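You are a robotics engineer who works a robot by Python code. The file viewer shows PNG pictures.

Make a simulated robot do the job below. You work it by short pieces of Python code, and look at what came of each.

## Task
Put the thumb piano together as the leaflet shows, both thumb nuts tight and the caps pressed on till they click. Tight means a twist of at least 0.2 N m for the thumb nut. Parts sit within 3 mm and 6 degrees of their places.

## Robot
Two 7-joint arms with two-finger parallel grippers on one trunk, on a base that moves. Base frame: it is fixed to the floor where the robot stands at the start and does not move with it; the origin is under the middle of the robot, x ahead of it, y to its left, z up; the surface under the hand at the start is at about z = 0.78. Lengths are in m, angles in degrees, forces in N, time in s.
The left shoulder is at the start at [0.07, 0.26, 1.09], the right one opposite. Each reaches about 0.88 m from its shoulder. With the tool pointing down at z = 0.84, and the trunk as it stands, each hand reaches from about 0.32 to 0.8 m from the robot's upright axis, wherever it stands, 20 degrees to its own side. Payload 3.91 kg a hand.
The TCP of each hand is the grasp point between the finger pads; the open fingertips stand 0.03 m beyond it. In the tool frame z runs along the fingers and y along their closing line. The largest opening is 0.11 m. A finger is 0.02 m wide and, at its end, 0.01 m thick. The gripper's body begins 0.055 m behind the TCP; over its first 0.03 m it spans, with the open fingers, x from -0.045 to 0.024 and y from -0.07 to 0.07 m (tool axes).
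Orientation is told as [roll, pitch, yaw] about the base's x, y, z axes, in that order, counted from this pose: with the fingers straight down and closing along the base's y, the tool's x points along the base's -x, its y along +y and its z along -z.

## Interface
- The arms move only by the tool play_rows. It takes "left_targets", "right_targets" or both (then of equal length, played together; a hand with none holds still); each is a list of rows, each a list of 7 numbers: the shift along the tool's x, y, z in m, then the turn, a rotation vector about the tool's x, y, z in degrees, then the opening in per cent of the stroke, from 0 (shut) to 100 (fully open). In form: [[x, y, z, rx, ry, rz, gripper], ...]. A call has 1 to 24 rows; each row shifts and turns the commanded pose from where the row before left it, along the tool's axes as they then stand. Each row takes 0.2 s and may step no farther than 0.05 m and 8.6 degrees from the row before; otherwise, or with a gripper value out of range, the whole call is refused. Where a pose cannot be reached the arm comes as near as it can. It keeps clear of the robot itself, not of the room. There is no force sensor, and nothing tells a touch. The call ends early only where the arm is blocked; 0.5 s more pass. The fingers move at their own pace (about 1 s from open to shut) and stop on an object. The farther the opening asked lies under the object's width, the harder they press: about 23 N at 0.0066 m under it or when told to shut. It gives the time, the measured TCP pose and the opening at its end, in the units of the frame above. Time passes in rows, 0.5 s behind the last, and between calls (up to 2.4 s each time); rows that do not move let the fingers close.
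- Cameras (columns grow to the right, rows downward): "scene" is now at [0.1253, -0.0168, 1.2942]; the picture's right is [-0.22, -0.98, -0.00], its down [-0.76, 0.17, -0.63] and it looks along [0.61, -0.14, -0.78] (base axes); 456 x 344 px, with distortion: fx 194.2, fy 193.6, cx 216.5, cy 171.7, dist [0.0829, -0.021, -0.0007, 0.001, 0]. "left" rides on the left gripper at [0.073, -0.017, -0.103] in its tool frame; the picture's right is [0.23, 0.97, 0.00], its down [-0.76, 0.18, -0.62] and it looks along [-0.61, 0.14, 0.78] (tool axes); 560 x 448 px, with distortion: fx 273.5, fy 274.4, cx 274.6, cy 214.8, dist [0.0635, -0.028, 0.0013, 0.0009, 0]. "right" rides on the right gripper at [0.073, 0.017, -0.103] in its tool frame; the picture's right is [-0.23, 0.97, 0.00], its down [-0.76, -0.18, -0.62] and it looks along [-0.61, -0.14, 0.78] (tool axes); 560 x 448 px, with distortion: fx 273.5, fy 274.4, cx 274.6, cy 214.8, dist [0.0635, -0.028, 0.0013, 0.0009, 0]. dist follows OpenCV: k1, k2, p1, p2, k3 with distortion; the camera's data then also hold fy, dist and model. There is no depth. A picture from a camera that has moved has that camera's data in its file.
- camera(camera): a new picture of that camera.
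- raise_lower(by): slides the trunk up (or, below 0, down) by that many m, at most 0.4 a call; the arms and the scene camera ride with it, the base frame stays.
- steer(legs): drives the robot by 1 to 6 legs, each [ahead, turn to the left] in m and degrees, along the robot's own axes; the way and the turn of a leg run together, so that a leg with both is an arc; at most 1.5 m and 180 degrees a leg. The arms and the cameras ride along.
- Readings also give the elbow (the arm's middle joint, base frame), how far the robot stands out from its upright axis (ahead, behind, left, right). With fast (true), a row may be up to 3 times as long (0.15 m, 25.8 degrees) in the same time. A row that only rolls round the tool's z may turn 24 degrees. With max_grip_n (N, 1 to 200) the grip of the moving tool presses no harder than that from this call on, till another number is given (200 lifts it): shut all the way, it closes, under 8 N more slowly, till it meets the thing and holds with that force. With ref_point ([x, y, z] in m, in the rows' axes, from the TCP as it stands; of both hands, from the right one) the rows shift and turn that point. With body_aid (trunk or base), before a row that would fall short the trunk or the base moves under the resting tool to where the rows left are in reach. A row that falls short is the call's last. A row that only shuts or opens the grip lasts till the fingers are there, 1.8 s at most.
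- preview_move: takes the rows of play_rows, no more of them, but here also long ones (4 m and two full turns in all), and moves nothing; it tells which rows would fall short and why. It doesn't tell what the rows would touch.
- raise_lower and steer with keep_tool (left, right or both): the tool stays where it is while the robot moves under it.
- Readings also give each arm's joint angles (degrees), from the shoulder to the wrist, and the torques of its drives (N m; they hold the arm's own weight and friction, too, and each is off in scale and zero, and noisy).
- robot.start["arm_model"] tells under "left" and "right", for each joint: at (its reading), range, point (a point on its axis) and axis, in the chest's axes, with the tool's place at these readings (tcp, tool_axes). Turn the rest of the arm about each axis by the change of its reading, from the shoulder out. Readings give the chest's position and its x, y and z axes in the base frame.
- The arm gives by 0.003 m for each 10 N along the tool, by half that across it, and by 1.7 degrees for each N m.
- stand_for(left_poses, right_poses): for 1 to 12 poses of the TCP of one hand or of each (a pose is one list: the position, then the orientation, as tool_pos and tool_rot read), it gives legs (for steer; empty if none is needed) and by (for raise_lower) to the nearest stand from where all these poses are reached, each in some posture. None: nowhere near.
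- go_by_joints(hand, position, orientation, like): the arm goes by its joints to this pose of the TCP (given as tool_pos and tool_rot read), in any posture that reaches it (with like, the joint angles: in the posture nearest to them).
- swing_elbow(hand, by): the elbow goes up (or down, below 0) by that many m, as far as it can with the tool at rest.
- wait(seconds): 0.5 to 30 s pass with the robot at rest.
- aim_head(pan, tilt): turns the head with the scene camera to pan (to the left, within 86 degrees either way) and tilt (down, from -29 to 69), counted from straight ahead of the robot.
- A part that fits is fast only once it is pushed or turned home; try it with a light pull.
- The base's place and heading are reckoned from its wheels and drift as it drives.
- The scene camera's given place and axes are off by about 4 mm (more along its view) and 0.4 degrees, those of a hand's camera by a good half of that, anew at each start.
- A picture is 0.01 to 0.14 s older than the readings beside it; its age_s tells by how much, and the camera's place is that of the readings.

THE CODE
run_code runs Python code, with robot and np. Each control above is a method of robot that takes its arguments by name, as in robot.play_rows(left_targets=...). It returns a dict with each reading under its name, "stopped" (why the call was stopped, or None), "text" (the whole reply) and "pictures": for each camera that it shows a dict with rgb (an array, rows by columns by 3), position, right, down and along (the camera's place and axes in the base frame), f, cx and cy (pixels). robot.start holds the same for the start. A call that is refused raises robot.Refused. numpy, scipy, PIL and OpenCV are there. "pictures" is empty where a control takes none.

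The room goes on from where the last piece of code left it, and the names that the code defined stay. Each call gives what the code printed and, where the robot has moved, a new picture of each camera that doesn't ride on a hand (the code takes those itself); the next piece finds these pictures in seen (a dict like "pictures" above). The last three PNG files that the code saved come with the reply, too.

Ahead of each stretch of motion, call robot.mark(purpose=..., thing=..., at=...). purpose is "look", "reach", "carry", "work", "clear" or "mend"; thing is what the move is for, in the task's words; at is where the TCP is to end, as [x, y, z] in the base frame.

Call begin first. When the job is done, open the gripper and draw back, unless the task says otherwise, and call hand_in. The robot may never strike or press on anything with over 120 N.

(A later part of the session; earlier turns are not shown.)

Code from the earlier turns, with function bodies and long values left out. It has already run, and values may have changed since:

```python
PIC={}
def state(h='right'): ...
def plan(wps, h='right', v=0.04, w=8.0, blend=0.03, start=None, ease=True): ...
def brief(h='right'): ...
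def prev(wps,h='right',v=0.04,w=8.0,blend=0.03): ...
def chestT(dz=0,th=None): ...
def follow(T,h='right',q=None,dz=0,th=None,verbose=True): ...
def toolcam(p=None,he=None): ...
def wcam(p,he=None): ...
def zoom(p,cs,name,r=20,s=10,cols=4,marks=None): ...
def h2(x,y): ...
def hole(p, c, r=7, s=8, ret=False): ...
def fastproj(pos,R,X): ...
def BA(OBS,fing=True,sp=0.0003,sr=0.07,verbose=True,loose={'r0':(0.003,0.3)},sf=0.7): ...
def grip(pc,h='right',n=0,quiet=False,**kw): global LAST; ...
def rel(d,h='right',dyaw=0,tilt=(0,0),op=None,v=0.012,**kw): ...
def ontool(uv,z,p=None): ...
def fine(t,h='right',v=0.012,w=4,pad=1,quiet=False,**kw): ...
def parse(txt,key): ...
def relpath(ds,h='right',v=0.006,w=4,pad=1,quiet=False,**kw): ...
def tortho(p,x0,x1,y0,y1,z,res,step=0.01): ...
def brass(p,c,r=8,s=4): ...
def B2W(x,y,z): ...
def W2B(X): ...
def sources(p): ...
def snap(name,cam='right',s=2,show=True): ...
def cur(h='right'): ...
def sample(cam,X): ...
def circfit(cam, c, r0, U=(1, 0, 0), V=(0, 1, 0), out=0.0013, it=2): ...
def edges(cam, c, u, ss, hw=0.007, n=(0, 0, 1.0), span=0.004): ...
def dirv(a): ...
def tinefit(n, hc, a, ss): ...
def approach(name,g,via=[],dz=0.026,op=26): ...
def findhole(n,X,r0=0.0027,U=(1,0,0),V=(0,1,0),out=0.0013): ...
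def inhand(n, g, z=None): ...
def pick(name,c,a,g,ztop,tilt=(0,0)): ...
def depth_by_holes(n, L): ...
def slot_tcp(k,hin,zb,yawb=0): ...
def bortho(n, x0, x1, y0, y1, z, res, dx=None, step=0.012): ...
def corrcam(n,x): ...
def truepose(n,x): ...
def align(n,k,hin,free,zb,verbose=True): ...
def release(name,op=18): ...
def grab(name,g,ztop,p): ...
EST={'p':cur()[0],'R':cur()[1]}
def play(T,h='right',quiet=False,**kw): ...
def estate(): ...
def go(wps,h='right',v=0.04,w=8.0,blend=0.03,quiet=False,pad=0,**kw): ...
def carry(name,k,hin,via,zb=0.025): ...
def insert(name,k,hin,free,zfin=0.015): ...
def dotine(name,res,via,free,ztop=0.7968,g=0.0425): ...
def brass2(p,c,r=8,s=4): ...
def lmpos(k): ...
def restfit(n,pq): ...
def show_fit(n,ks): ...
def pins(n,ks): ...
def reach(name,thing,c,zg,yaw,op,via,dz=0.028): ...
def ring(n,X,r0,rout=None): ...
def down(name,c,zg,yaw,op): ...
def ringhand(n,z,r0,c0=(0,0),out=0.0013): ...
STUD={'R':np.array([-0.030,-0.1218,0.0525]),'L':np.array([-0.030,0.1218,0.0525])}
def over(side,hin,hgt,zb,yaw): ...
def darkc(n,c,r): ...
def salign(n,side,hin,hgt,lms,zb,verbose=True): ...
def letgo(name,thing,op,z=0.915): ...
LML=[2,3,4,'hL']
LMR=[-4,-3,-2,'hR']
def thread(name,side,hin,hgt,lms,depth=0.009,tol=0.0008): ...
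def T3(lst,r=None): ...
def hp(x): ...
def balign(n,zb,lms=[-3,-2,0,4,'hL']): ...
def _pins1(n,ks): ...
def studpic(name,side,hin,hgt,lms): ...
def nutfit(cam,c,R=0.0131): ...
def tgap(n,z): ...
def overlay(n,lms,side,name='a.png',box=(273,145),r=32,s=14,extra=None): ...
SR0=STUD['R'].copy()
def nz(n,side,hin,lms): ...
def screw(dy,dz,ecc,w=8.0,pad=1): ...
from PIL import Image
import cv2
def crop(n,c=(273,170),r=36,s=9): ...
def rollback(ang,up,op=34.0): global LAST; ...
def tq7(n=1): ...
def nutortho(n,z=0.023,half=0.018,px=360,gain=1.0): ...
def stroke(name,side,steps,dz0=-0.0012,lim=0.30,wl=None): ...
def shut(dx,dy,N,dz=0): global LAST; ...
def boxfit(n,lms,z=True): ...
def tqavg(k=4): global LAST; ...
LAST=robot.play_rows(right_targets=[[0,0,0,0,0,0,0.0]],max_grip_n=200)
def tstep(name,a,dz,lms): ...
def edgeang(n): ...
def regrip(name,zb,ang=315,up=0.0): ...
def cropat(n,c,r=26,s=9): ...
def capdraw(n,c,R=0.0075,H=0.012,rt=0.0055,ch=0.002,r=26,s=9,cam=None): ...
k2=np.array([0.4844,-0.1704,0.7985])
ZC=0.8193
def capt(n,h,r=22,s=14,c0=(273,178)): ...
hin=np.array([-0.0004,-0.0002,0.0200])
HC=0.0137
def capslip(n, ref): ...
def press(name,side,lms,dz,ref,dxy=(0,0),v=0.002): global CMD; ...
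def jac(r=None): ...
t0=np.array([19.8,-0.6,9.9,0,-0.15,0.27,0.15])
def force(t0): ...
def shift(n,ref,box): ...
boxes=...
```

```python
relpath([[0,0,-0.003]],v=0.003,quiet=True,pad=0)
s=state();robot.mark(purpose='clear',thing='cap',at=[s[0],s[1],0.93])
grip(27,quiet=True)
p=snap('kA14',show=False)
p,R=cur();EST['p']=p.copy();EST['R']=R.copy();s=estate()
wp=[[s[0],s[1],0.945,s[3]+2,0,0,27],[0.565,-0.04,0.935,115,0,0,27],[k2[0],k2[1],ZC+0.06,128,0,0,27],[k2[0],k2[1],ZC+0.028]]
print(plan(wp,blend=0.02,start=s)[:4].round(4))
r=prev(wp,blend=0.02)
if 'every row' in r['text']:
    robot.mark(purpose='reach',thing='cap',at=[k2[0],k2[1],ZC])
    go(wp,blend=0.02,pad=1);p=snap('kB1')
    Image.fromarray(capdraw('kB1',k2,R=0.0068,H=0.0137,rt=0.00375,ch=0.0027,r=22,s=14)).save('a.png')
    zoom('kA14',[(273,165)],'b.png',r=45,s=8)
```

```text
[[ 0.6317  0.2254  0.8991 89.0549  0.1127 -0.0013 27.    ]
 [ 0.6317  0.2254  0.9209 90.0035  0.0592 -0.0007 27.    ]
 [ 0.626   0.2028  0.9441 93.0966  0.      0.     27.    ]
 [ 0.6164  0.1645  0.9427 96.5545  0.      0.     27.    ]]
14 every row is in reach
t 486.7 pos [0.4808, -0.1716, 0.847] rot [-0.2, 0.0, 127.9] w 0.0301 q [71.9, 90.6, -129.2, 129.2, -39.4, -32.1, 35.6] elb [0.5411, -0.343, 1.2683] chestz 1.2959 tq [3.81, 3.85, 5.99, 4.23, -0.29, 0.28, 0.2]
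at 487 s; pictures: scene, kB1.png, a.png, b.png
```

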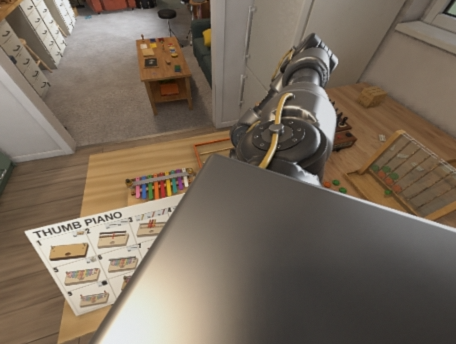

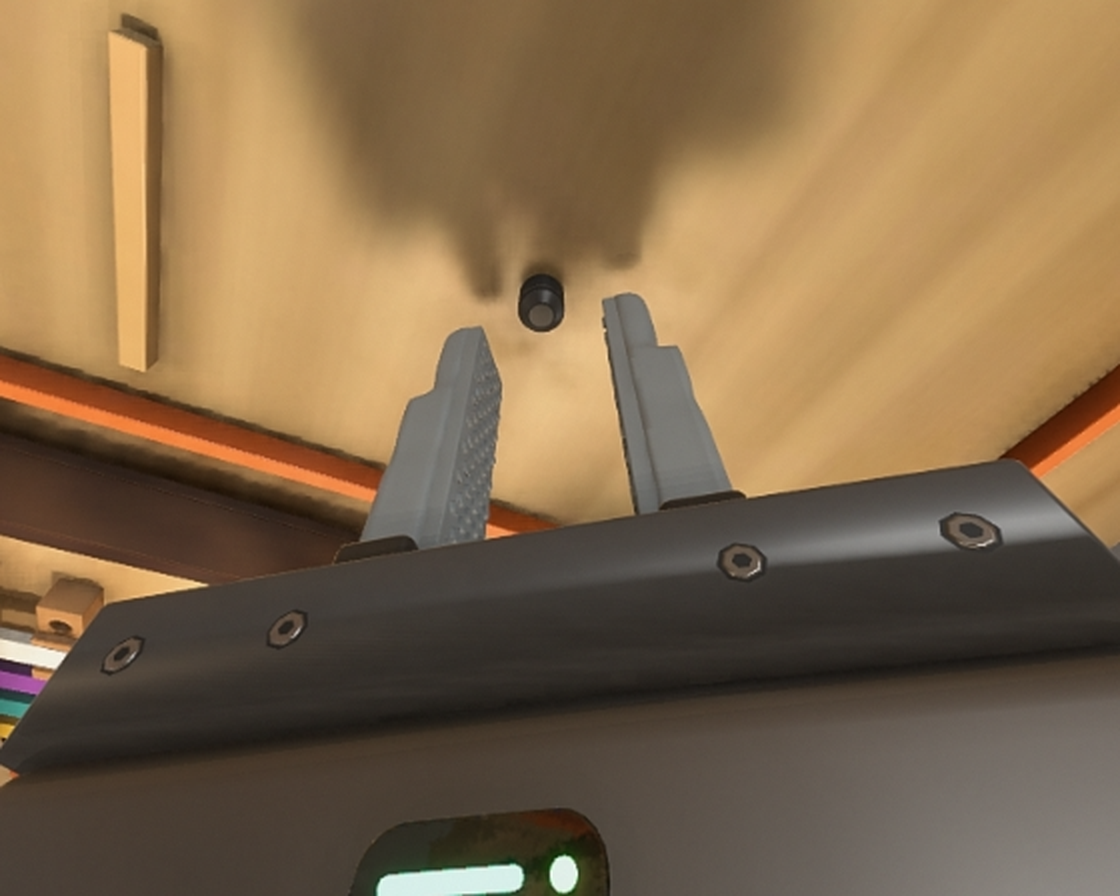

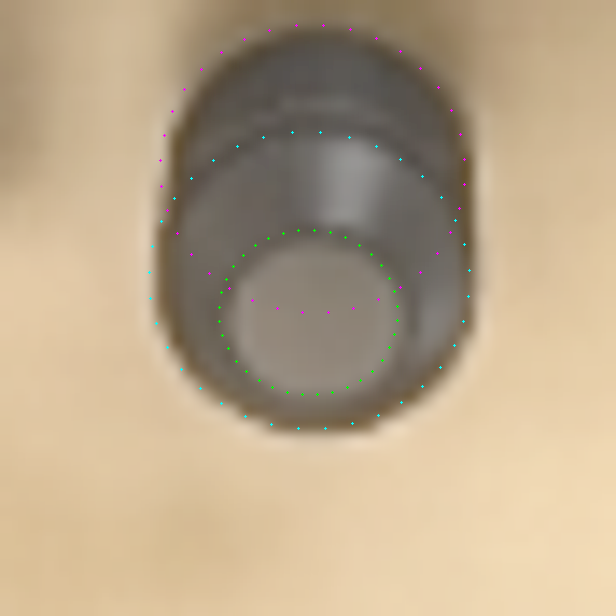

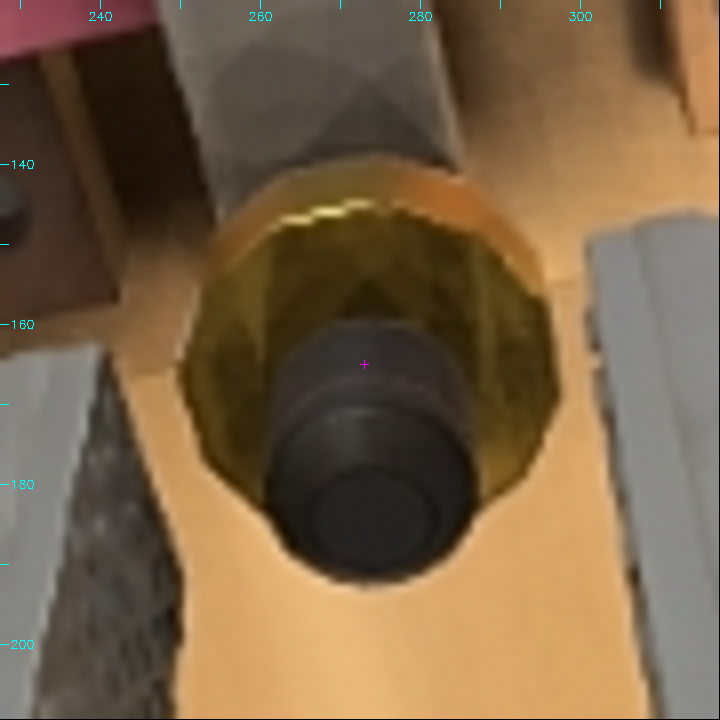

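```python
s=state();print(s,estate())
p=down('kB',k2+[-0.0005,0,0],ZC+0.0003,128,26)
zt=p['tp'][2]-0.7985;print(zt)
Image.fromarray(capt('kB2',np.array([0,-0.0003,zt]))).save('a.png')
```

```text
[  0.4817  -0.1718   0.847  127.7742   0.0741  -0.1916  27.    ] [  0.483   -0.1709   0.8472 127.975    0.0307  -0.0394  27.    ]
at grasp [ 0.4853 -0.17    0.8205] [ -0.02  -0.05 128.22] err [1.4 0.4 0.9] tq [4.46, 5.2, 4.05, 4.83, -0.19, 0.24, 0.14]
0.022018122385465633
at 488 s; pictures: scene, a.png
```

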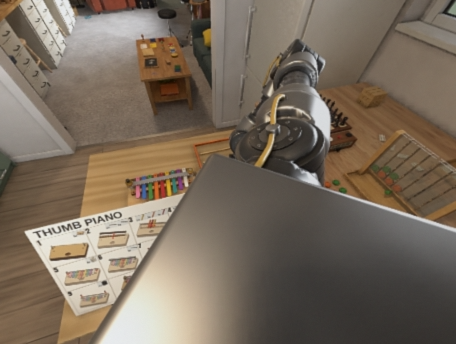

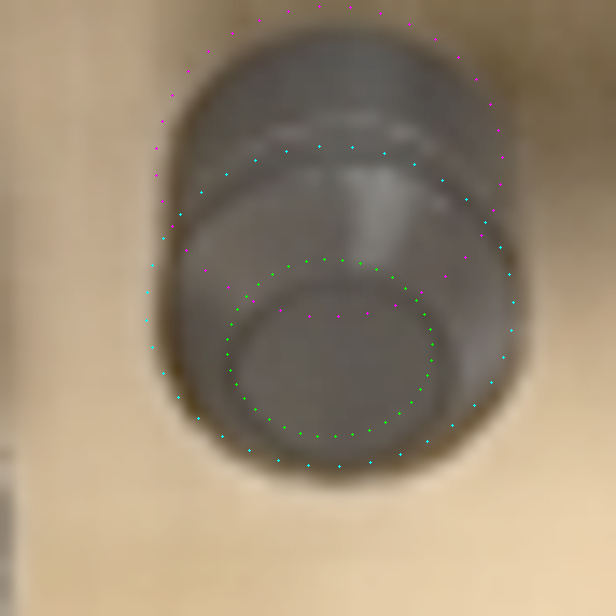

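```python
shut(-0.0003,0.0003,200,0.0012)
grip(0,quiet=True)
p=snap('kB3',show=False);print(p['tp'],LAST['right_gripper_width'])
zt=p['tp'][2]-0.7985;print(zt)
Image.fromarray(capt('kB3',np.array([-0.0004,-0.0002,zt]))).save('a.png')
```

```text
shut [  0.4847  -0.1694   0.8194 128.3      0.0785   0.062    0.    ] 0.0132 [3.76, 4.2, 3.92, 3.95, -0.22, 0.22, 0.04]
[ 0.485  -0.1699  0.8188] 0.0132
0.020304705089734476
at 489 s; pictures: scene, a.png
```

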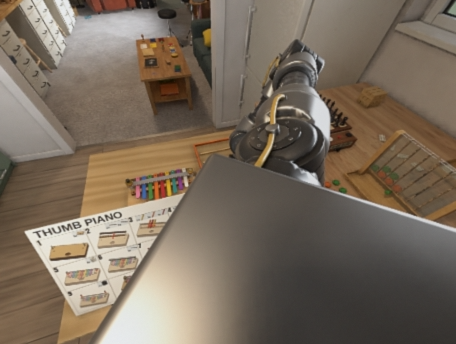

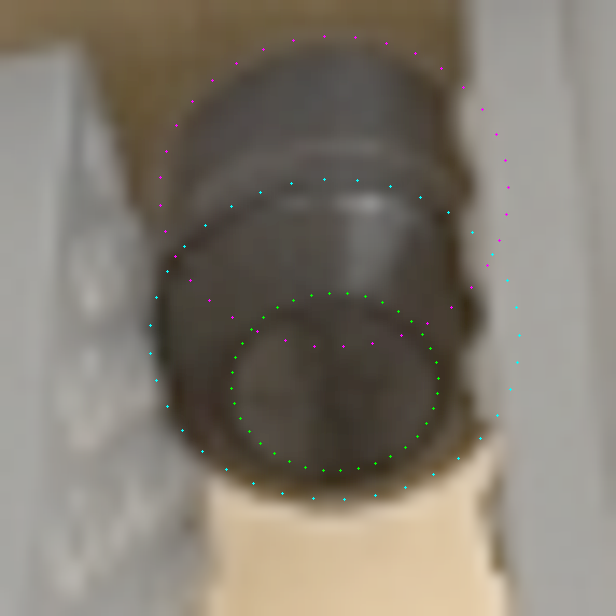

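```python
hin=np.array([-0.0007,-0.0003,0.0203])
SRN=STUD['R'].copy();STUD['R']=SR0.copy();print(SR0)
p,R=cur();EST['p']=0.5*(p+PIC['kB3']['tp']);EST['R']=R.copy()
X=over('R',hin,HC,0.0735,179)
robot.mark(purpose='carry',thing='cap',at=list(over('R',hin,HC,0.045,179)[:3]))
s=estate()
wp=[[s[0]+0.004,s[1]+0.004,0.88,s[3]+8,0,0,0],[X[0]-0.02,X[1]-0.02,X[2]+0.012,174],X]
r=prev(wp,blend=0.035)
if 'every row' in r['text']:
    go(wp,blend=0.035,pad=1);p=snap('kB4')
    salign('kB4','R',hin,HC,LMR,0.0545)
    overlay('kB4',LMR,'R',box=(273,158),r=40,s=12,extra=[(0.002,0.0525,(255,0,255)),(0.0035,0.041,(255,255,0))])
    Image.fromarray(capt('kB4',hin)).save('b.png')
```

```text
[-0.0301 -0.1213  0.0525]
9 every row is in reach
t 491.7 pos [0.6289, -0.0167, 0.9258] rot [0.2, 0.1, 178.9] w 0.0132 q [84.4, 73.3, -105.6, 109.7, -70.7, -8.5, -3.5] elb [0.6037, -0.2377, 1.2734] chestz 1.2959 tq [11.16, 0.51, 9.79, 1.73, -0.35, 0.02, 0.26]  
kB4 [-3, -2, 'hR'] fit [-0.52 -1.11 -0.49 -0.02] rms 0.20 off [ 1.23  0.46 19.3 ] zb 71.8 tilt [-0.06 -0.07] tq [11.16, 0.51, 9.79, 1.73, -0.35, 0.02, 0.26]
kB4 [-3, -2, 'hR'] [-0.52 -1.11 -0.49 -0.02] 0.2
at 492 s; pictures: scene, kB4.png, a.png, b.png
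```

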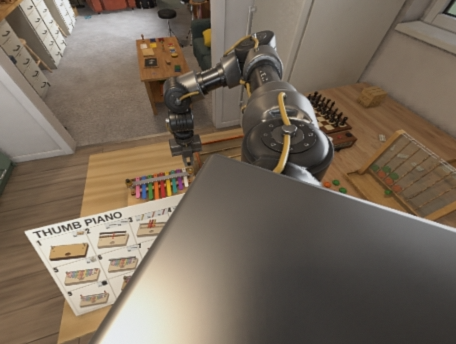

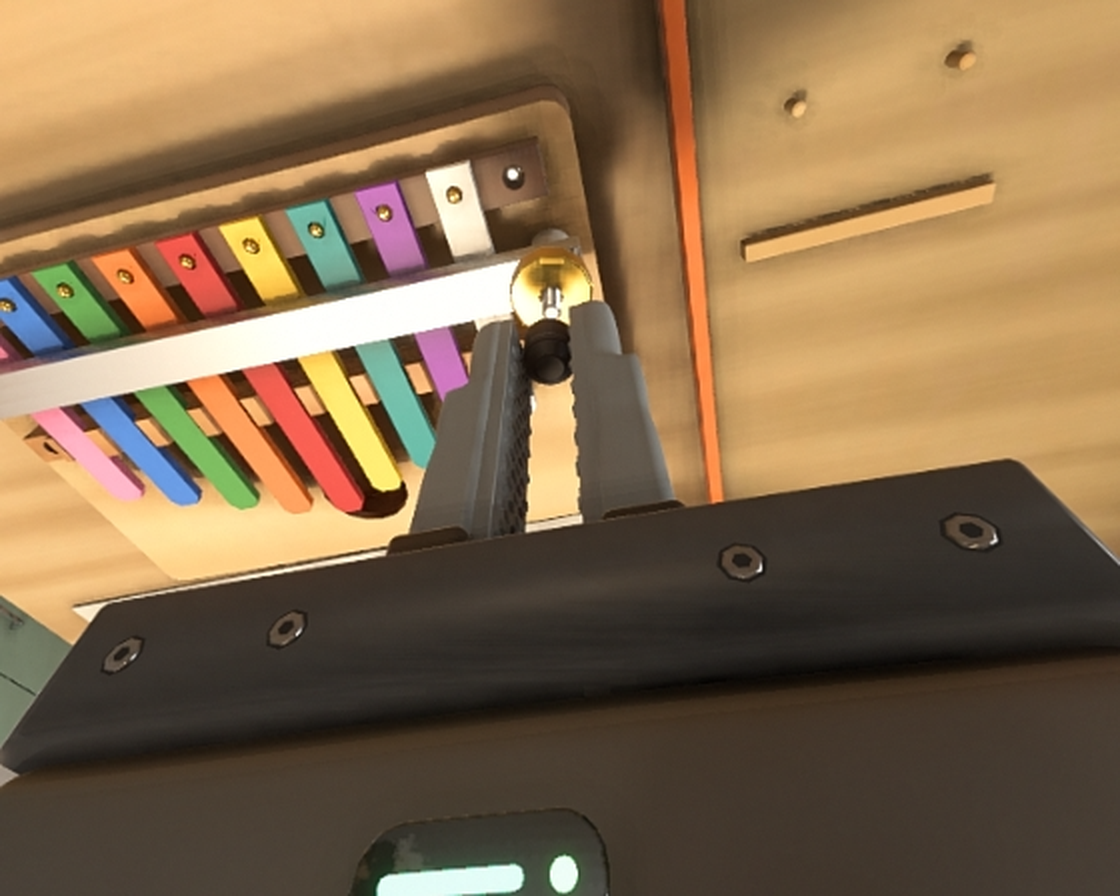

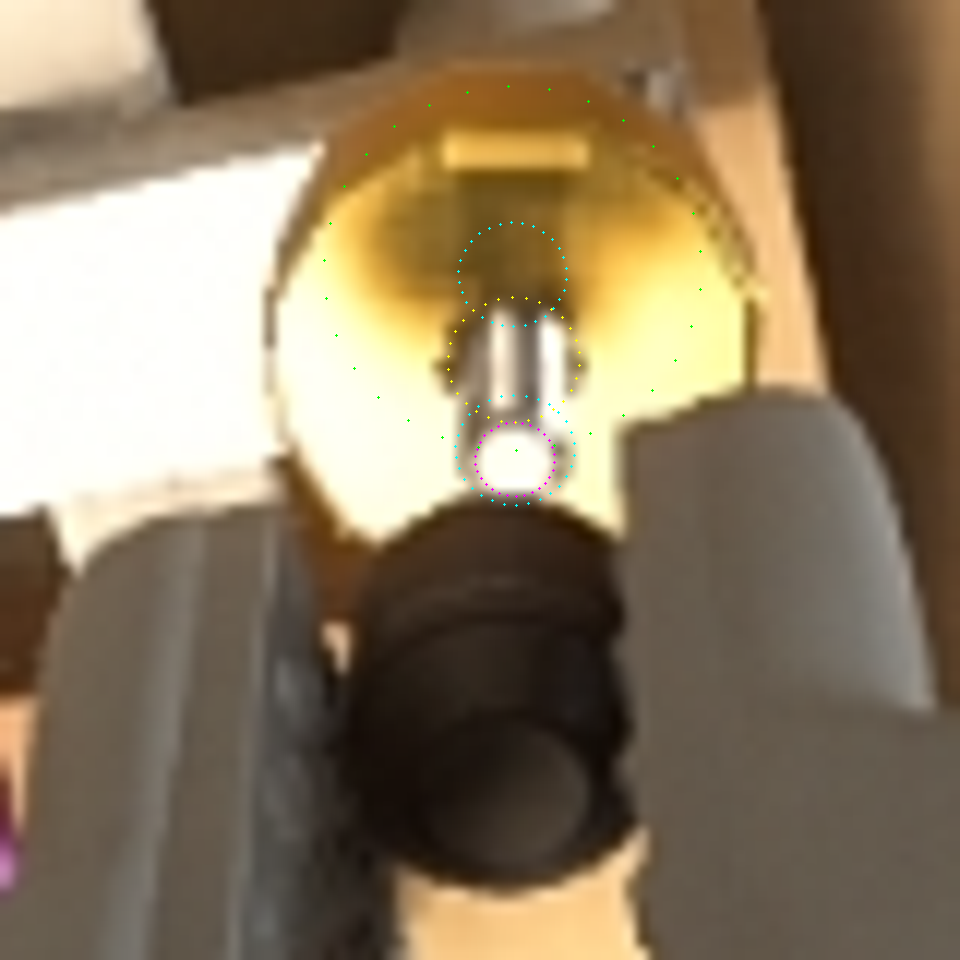

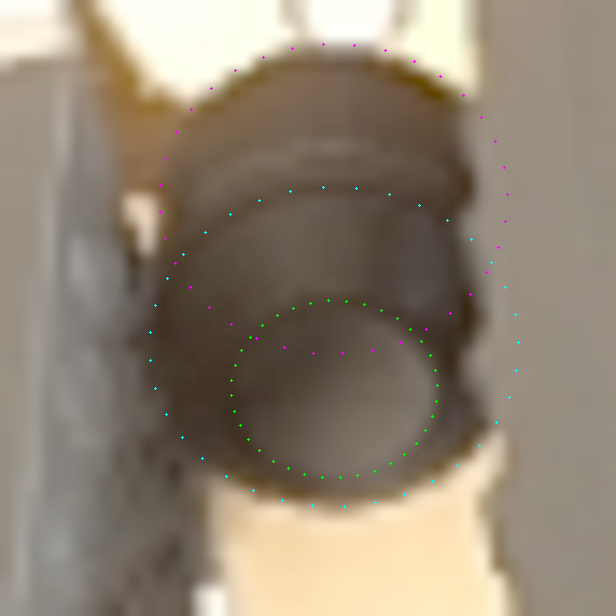

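```python
d=thread('kB','R',hin,HC,LMR,depth=0.004)
Image.fromarray(capt('kB6',hin)).save('b.png')
```

```text
kB4 [-3, -2, 'hR'] fit [-0.52 -1.11 -0.49 -0.02] rms 0.20 off [ 1.23  0.46 19.3 ] zb 71.8 tilt [-0.06 -0.07] tq [11.16, 0.51, 9.79, 1.73, -0.35, 0.02, 0.26]
kB5a [-3, -2] fit [-1.39 -0.16 -0.68 -0.13] rms 0.14 off [-1.25  0.37  1.97] zb 54.5 tilt [-0.15 -0.03] tq [11.15, 0.52, 9.66, 1.29, -0.15, 0.29, 0.07]
kB6 [-3, -2] fit [-0.95 -0.11 -0.65 -0.13] rms 0.10 off [-0.98 -0.17 -4.16] zb 48.3 tilt [-0.12 -0.07] tq [10.89, 1.16, 9.47, 1.64, -0.29, 0.21, 0.09]
at 494 s; pictures: scene, kB6.png, a.png, b.png
```

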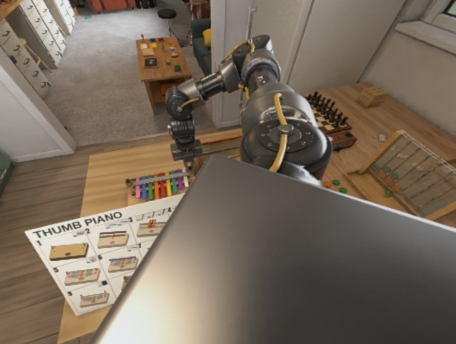

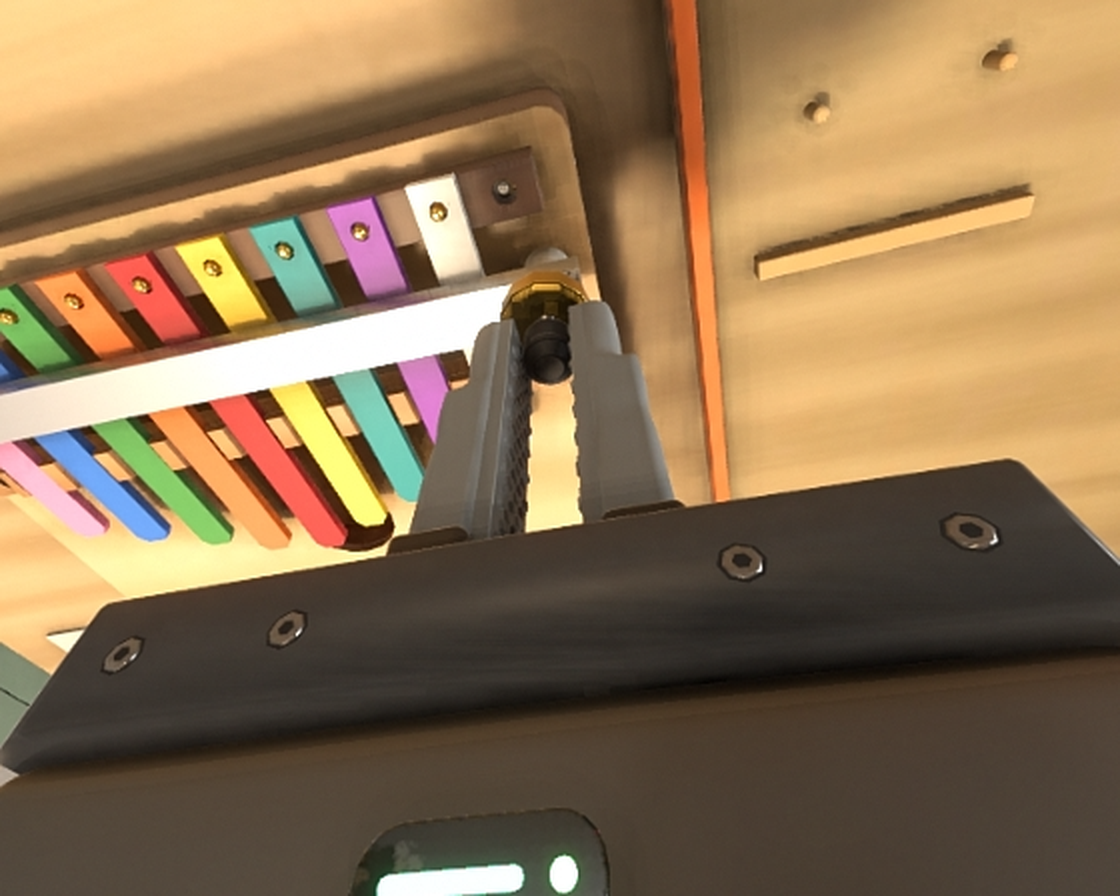

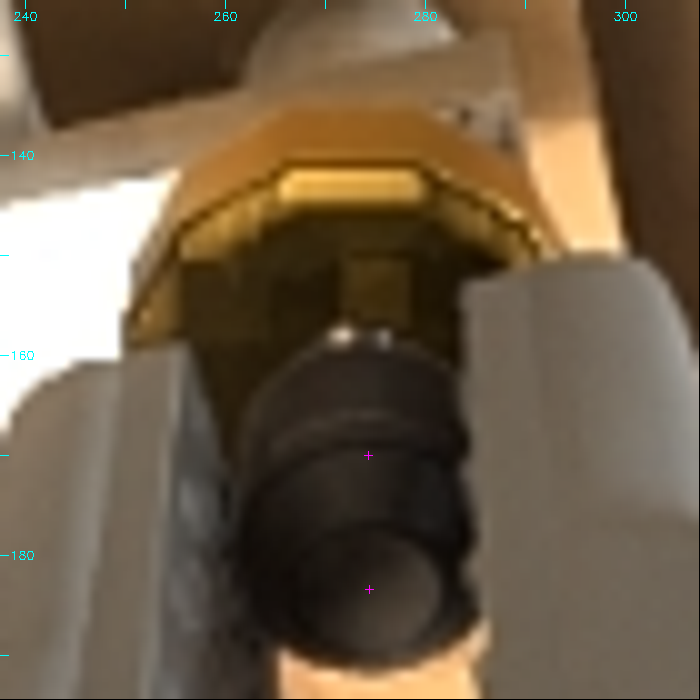

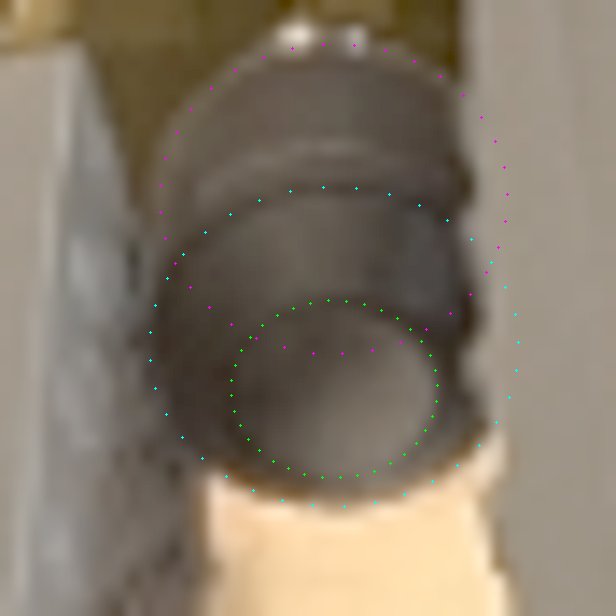

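```python
robot.mark(purpose='work',thing='cap',at=list(over('R',hin,HC,0.045,179)[:3]))
LMK=[-3,-2,0,1];CMD=0.0483;t0=np.array([11.05,0.8,9.6,1.5,-0.25,0.2,0.15])
b=press('kB7','R',LMK,0.0043,'kB6',(0.0005,0.0001));print('   F',force(t0))
b=press('kB8','R',LMK,0.0075,'kB6');print('   F',force(t0))
boxes={'nutedge':(260,133,286,147),'pin':(210,98,228,115),'pin-1':(98,126,116,143),'rail':(374,124,392,143),'peg':(490,20,512,38)}
def track(ns,ref):
    for n in ns: print(n,'fk %.1f'%((PIC[n]['tp'][2])*1000),'cap %.2f'%capslip(n,'kB6'),{k:tuple(shift(n,ref,v)) for k,v in boxes.items()}.__repr__().replace('np.float64',''))
track(['kB6','kB7','kB8'],'kB7')
Image.fromarray(np.hstack([capt(n,hin,r=32,s=7,c0=(273,166)) for n in ['kB6','kB7','kB8'] if n in PIC])).save('a.png')
```

```text
kB7 cmd 44.0  hand 45.0 (fk 45.4)  force~3 slip px 0.37 xy [-0.6 -0.1] w 0.0132 [10.89, 1.05, 8.91, 1.25, -0.52, 0.16, 0.17] None
   F [ 0.3 -0.8 -0.7]
kB8 cmd 36.5  hand 43.7 (fk 44.7)  force~24 slip px 0.78 xy [-0.7  0.4] w 0.0132 [6.31, 0.11, 4.36, 1.59, -0.04, 0.54, 0.2] None
   F [ -1.7  -0.6 -15.6]
kB6 fk 903.2 cap 0.00 {'nutedge': ((-0.38), (-3.12)), 'pin': ((0.5), (-2.38)), 'pin-1': ((2.0), (-2.62)), 'rail': ((-1.62), (-2.12)), 'peg': ((-3.88), (-1.12))}
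kB7 fk 899.6 cap 0.37 {'nutedge': ((0.0), (0.0)), 'pin': ((0.0), (0.0)), 'pin-1': ((0.0), (0.0)), 'rail': ((0.0), (0.0)), 'peg': ((0.0), (0.0))}
kB8 fk 898.9 cap 0.78 {'nutedge': ((0.62), (1.0)), 'pin': ((0.88), (0.75)), 'pin-1': ((0.5), (0.88)), 'rail': ((1.38), (0.88)), 'peg': ((2.38), (0.25))}
at 496 s; pictures: scene, a.png
```

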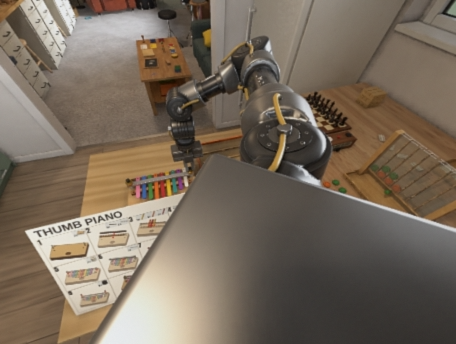

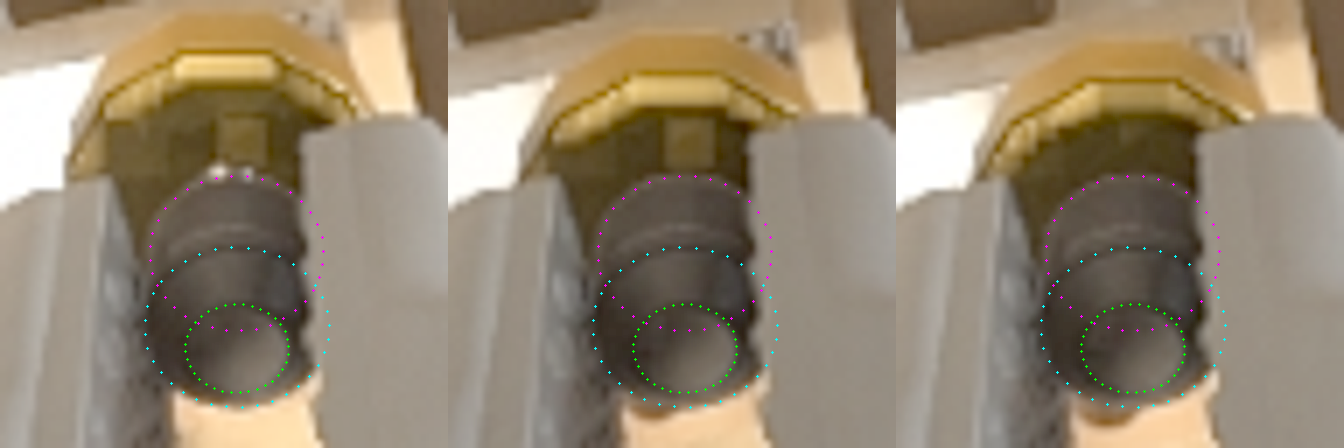

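```python
b=press('kB9','R',LMK,-0.0112,'kB6',v=0.004);print('   F',force(t0))
track(['kB7','kB8','kB9'],'kB8')
Image.fromarray(np.hstack([capt(n,hin,r=32,s=7,c0=(273,166)) for n in ['kB7','kB8','kB9'] if n in PIC])).save('a.png')
```

```text
kB9 cmd 47.7  hand 46.0 (fk 47.3)  force~-6 slip px 1.01 xy [-0.  -0.2] w 0.0132 [12.03, 2.8, 10.65, 1.0, -1.02, -0.05, 0.14] None
   F [ 1.2 -3.3  6.5]
kB7 fk 899.6 cap 0.37 {'nutedge': ((-0.75), (-1.25)), 'pin': ((-0.88), (-0.75)), 'pin-1': ((-0.5), (-0.88)), 'rail': ((-1.38), (-0.88)), 'peg': ((-2.38), (-0.25))}
kB8 fk 898.9 cap 0.78 {'nutedge': ((0.0), (0.0)), 'pin': ((0.0), (0.0)), 'pin-1': ((0.0), (0.0)), 'rail': ((0.0), (0.0)), 'peg': ((0.0), (0.0))}
kB9 fk 901.5 cap 1.01 {'nutedge': ((-0.12), (-0.12)), 'pin': ((0.12), (-0.5)), 'pin-1': ((0.62), (-0.75)), 'rail': ((-0.88), (-0.88)), 'peg': ((-2.25), (0.62))}
at 498 s; pictures: scene, a.png
```

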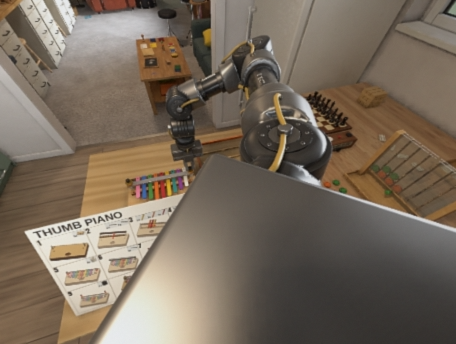

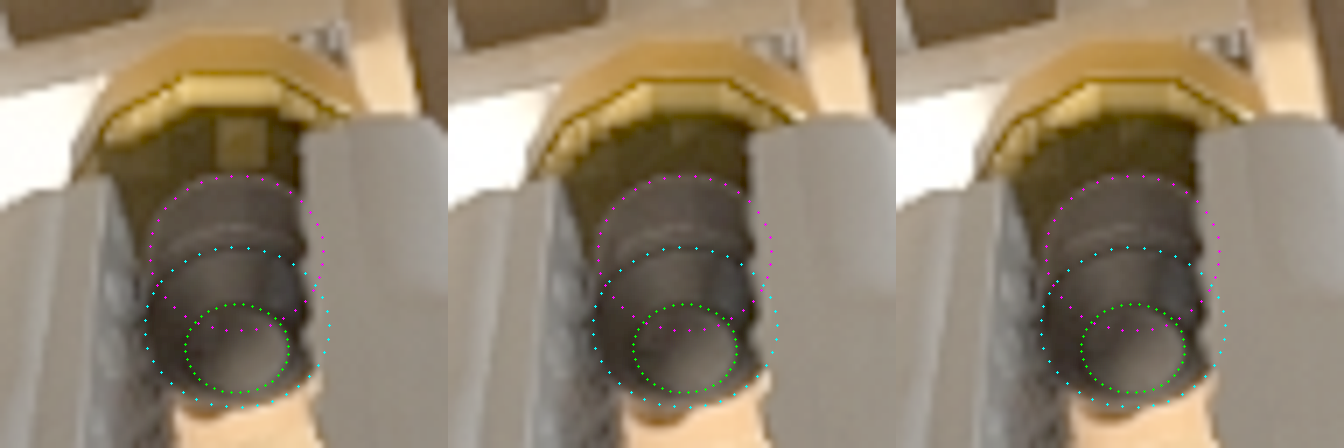

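```python
relpath([[0,0,-0.003]],v=0.003,quiet=True,pad=0)
robot.mark(purpose='clear',thing='cap',at=[0.655,0.03,1.02])
grip(30,quiet=True)
p=snap('kB10',show=False)
p,R=cur();EST['p']=p.copy();EST['R']=R.copy();s=estate()
wp=[[s[0],s[1],0.955,s[3],0,0,60],[0.655,0.03,1.02,180,0,0,100]]
r=prev(wp,blend=0.02)
if 'every row' in r['text']:
    go(wp,blend=0.02,pad=1);p=snap('fin')
    zoom('kB10',[(273,165)],'b.png',r=45,s=8)
```

```text
5 every row is in reach
t 501.1 pos [0.6525, 0.0321, 1.0209] rot [0.2, -0.2, 179.9] w 0.1098 q [109.2, 66.0, -119.3, 107.3, -76.8, 4.0, 0.1] elb [0.6095, -0.1939, 1.3388] chestz 1.2949 tq [12.66, -6.07, 10.8, -0.63, -0.5, 0.19, 0.08]
at 501 s; pictures: scene, fin.png, b.png
```

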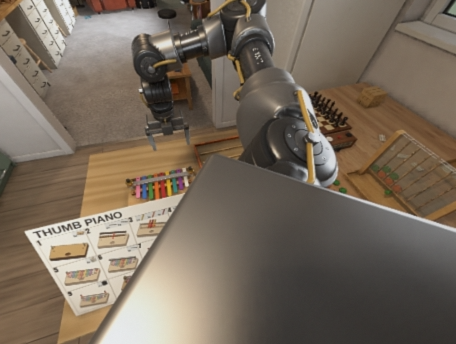

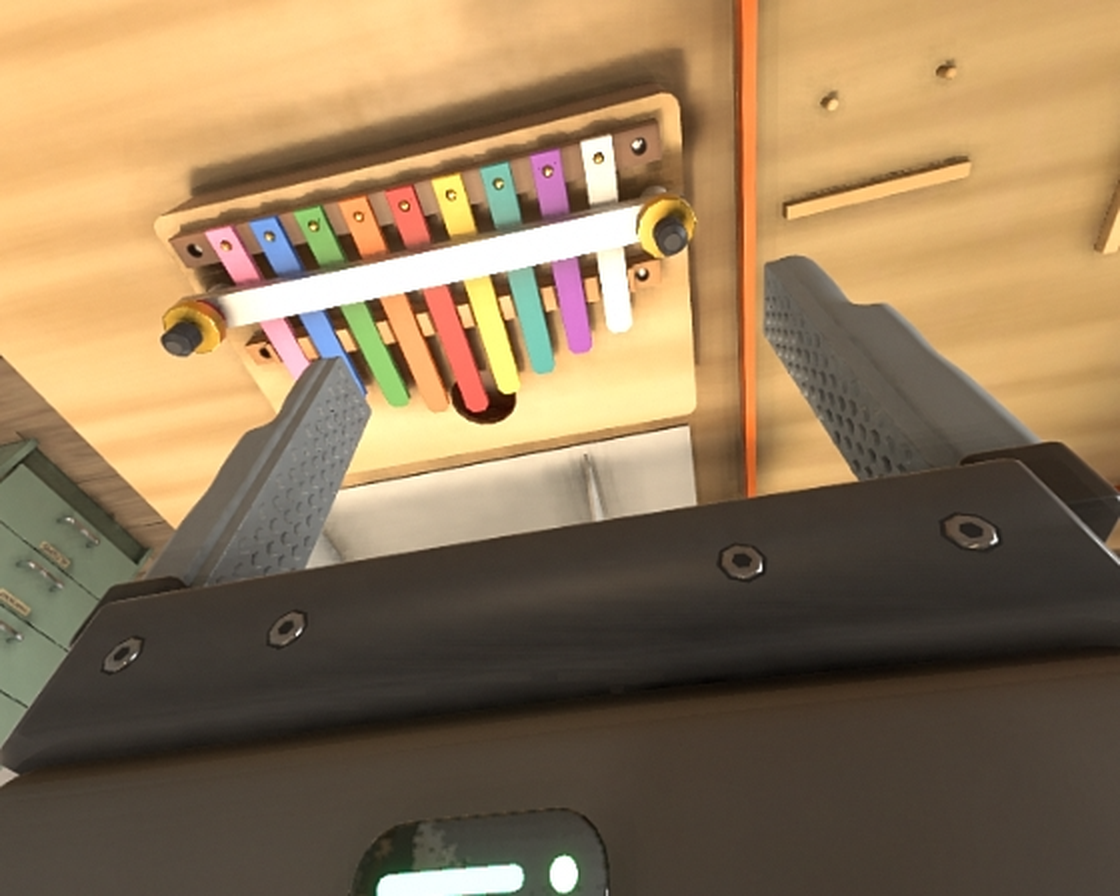

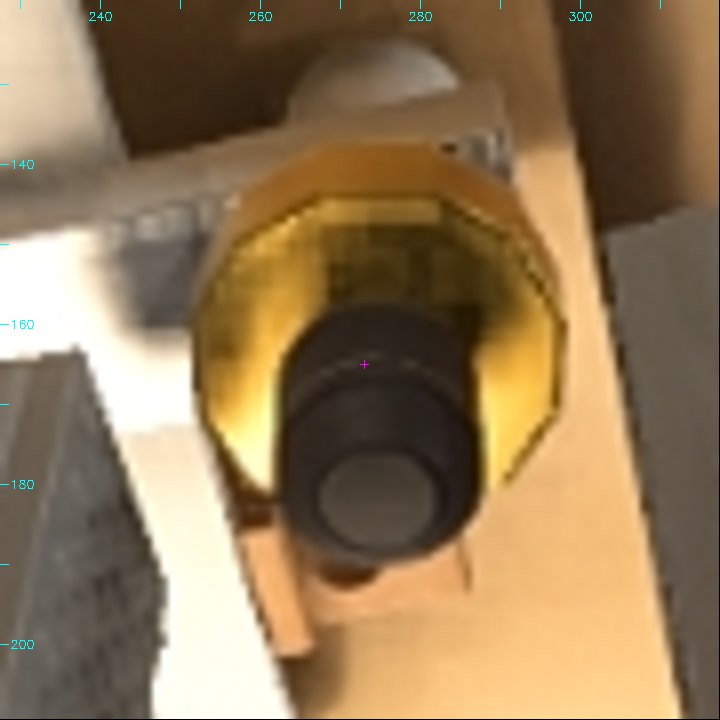

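```python
Image.fromarray(bortho('fin',-0.15,0.03,-0.15,0.15,0.016,0.00025,step=0.024)).save('a.png')
ims=[]
for n,side in [('nA25','R'),('kB10','R'),('nB18','L'),('kA14','L')]:
    y=STUD[side][1];ims.append(bortho(n,-0.05,-0.01,y-0.02,y+0.02,0.041,0.00011,step=0.02))
h=min(i.shape[0] for i in ims);Image.fromarray(np.hstack([i[:h] for i in ims])).save('b.png')
sc=robot.camera(camera='scene')['pictures']['scene']['rgb']
Image.fromarray(sc).crop((20,140,220,320)).resize((1200,1080),Image.BICUBIC).save('c.png')
```

```text
at 501 s; pictures: a.png, b.png, c.png
```

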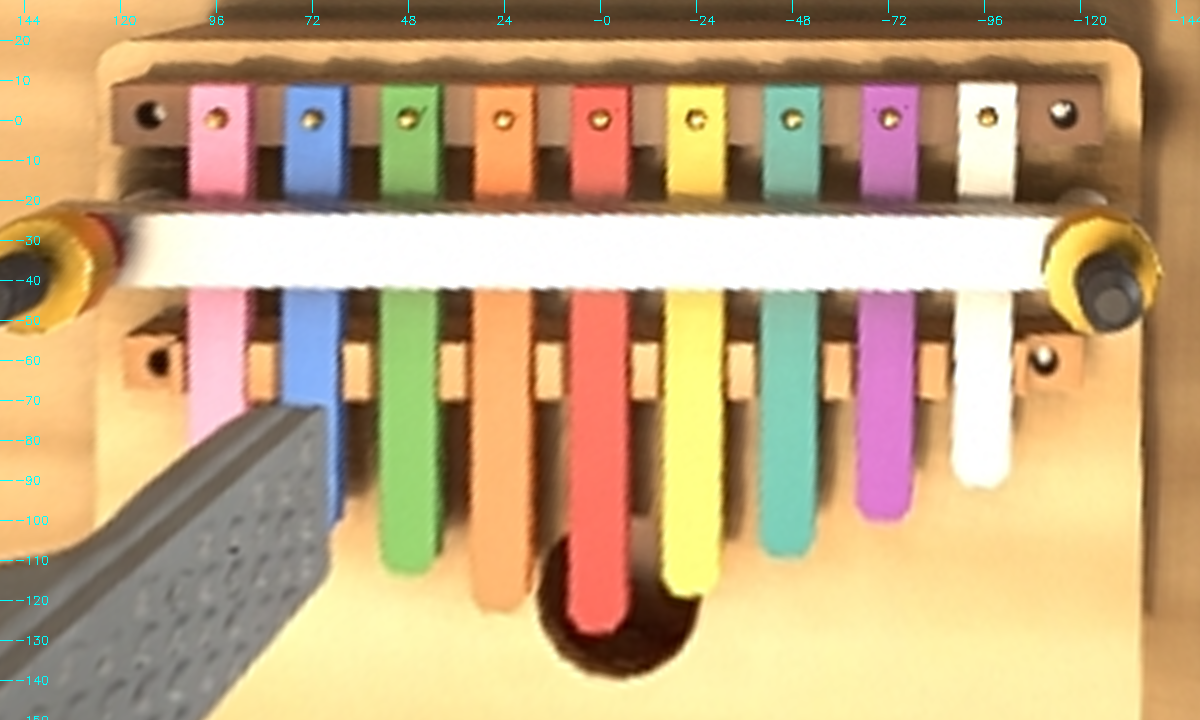

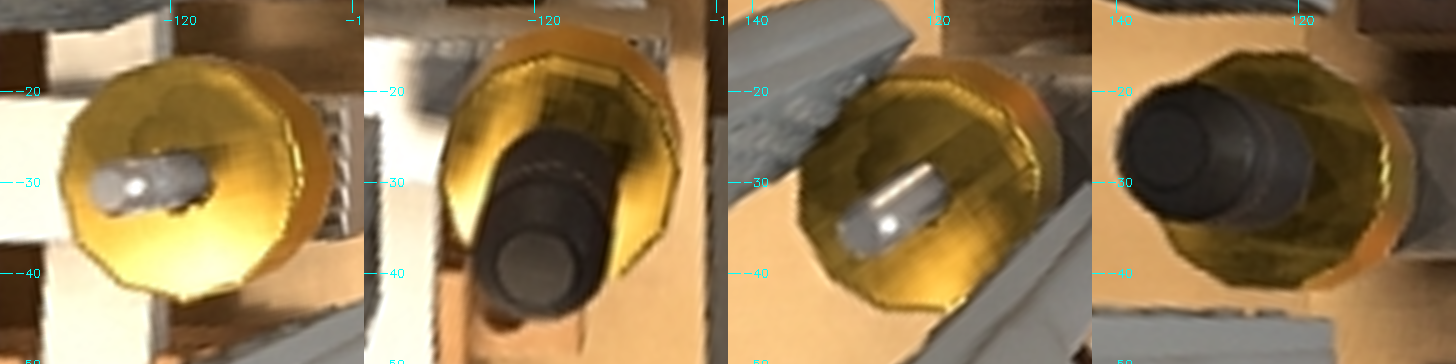

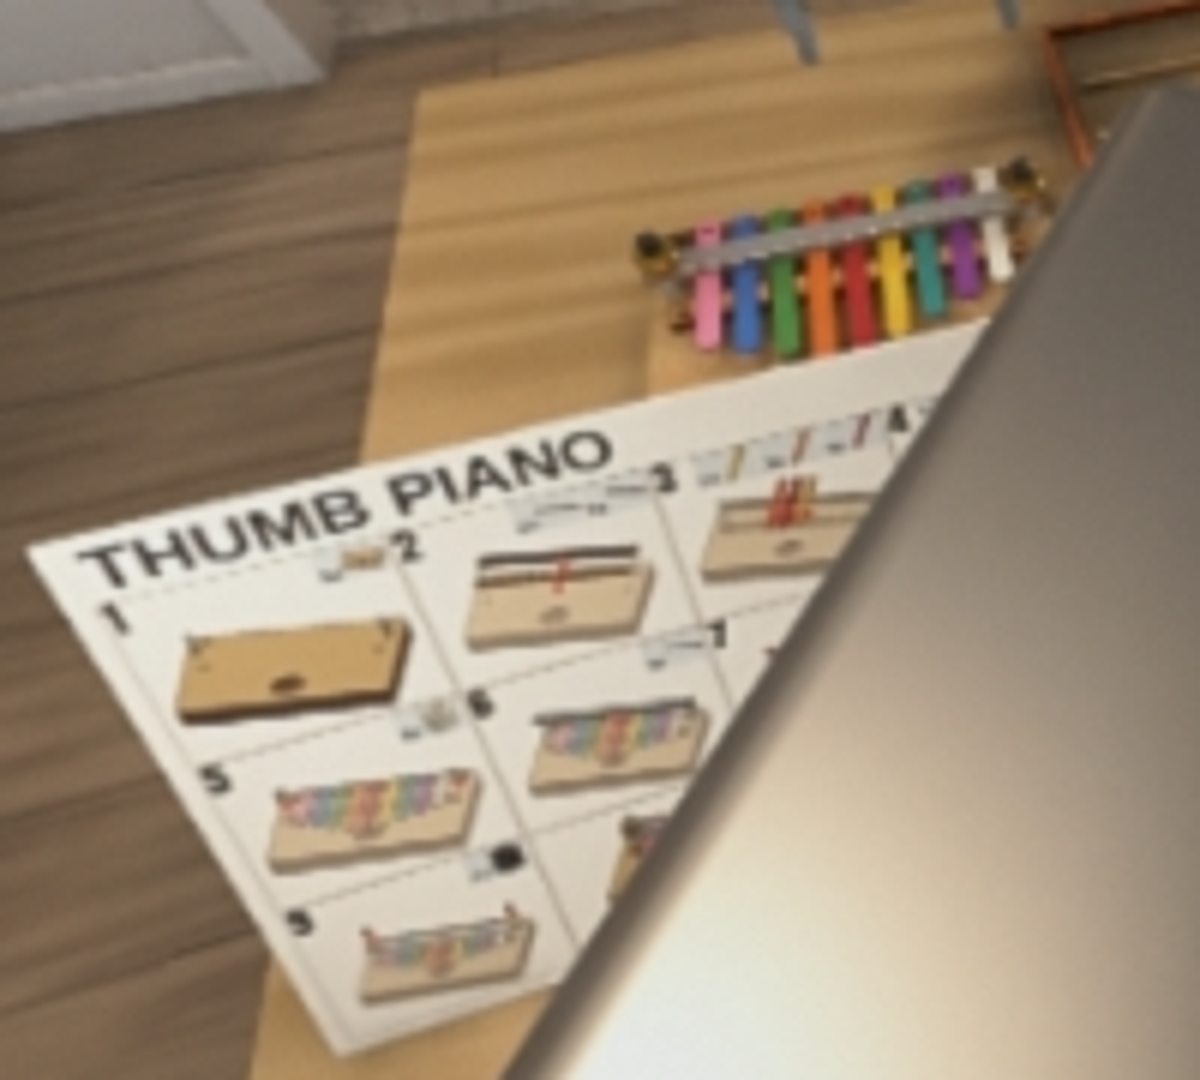

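Request:
hand_in()

```text
Handed in.
```

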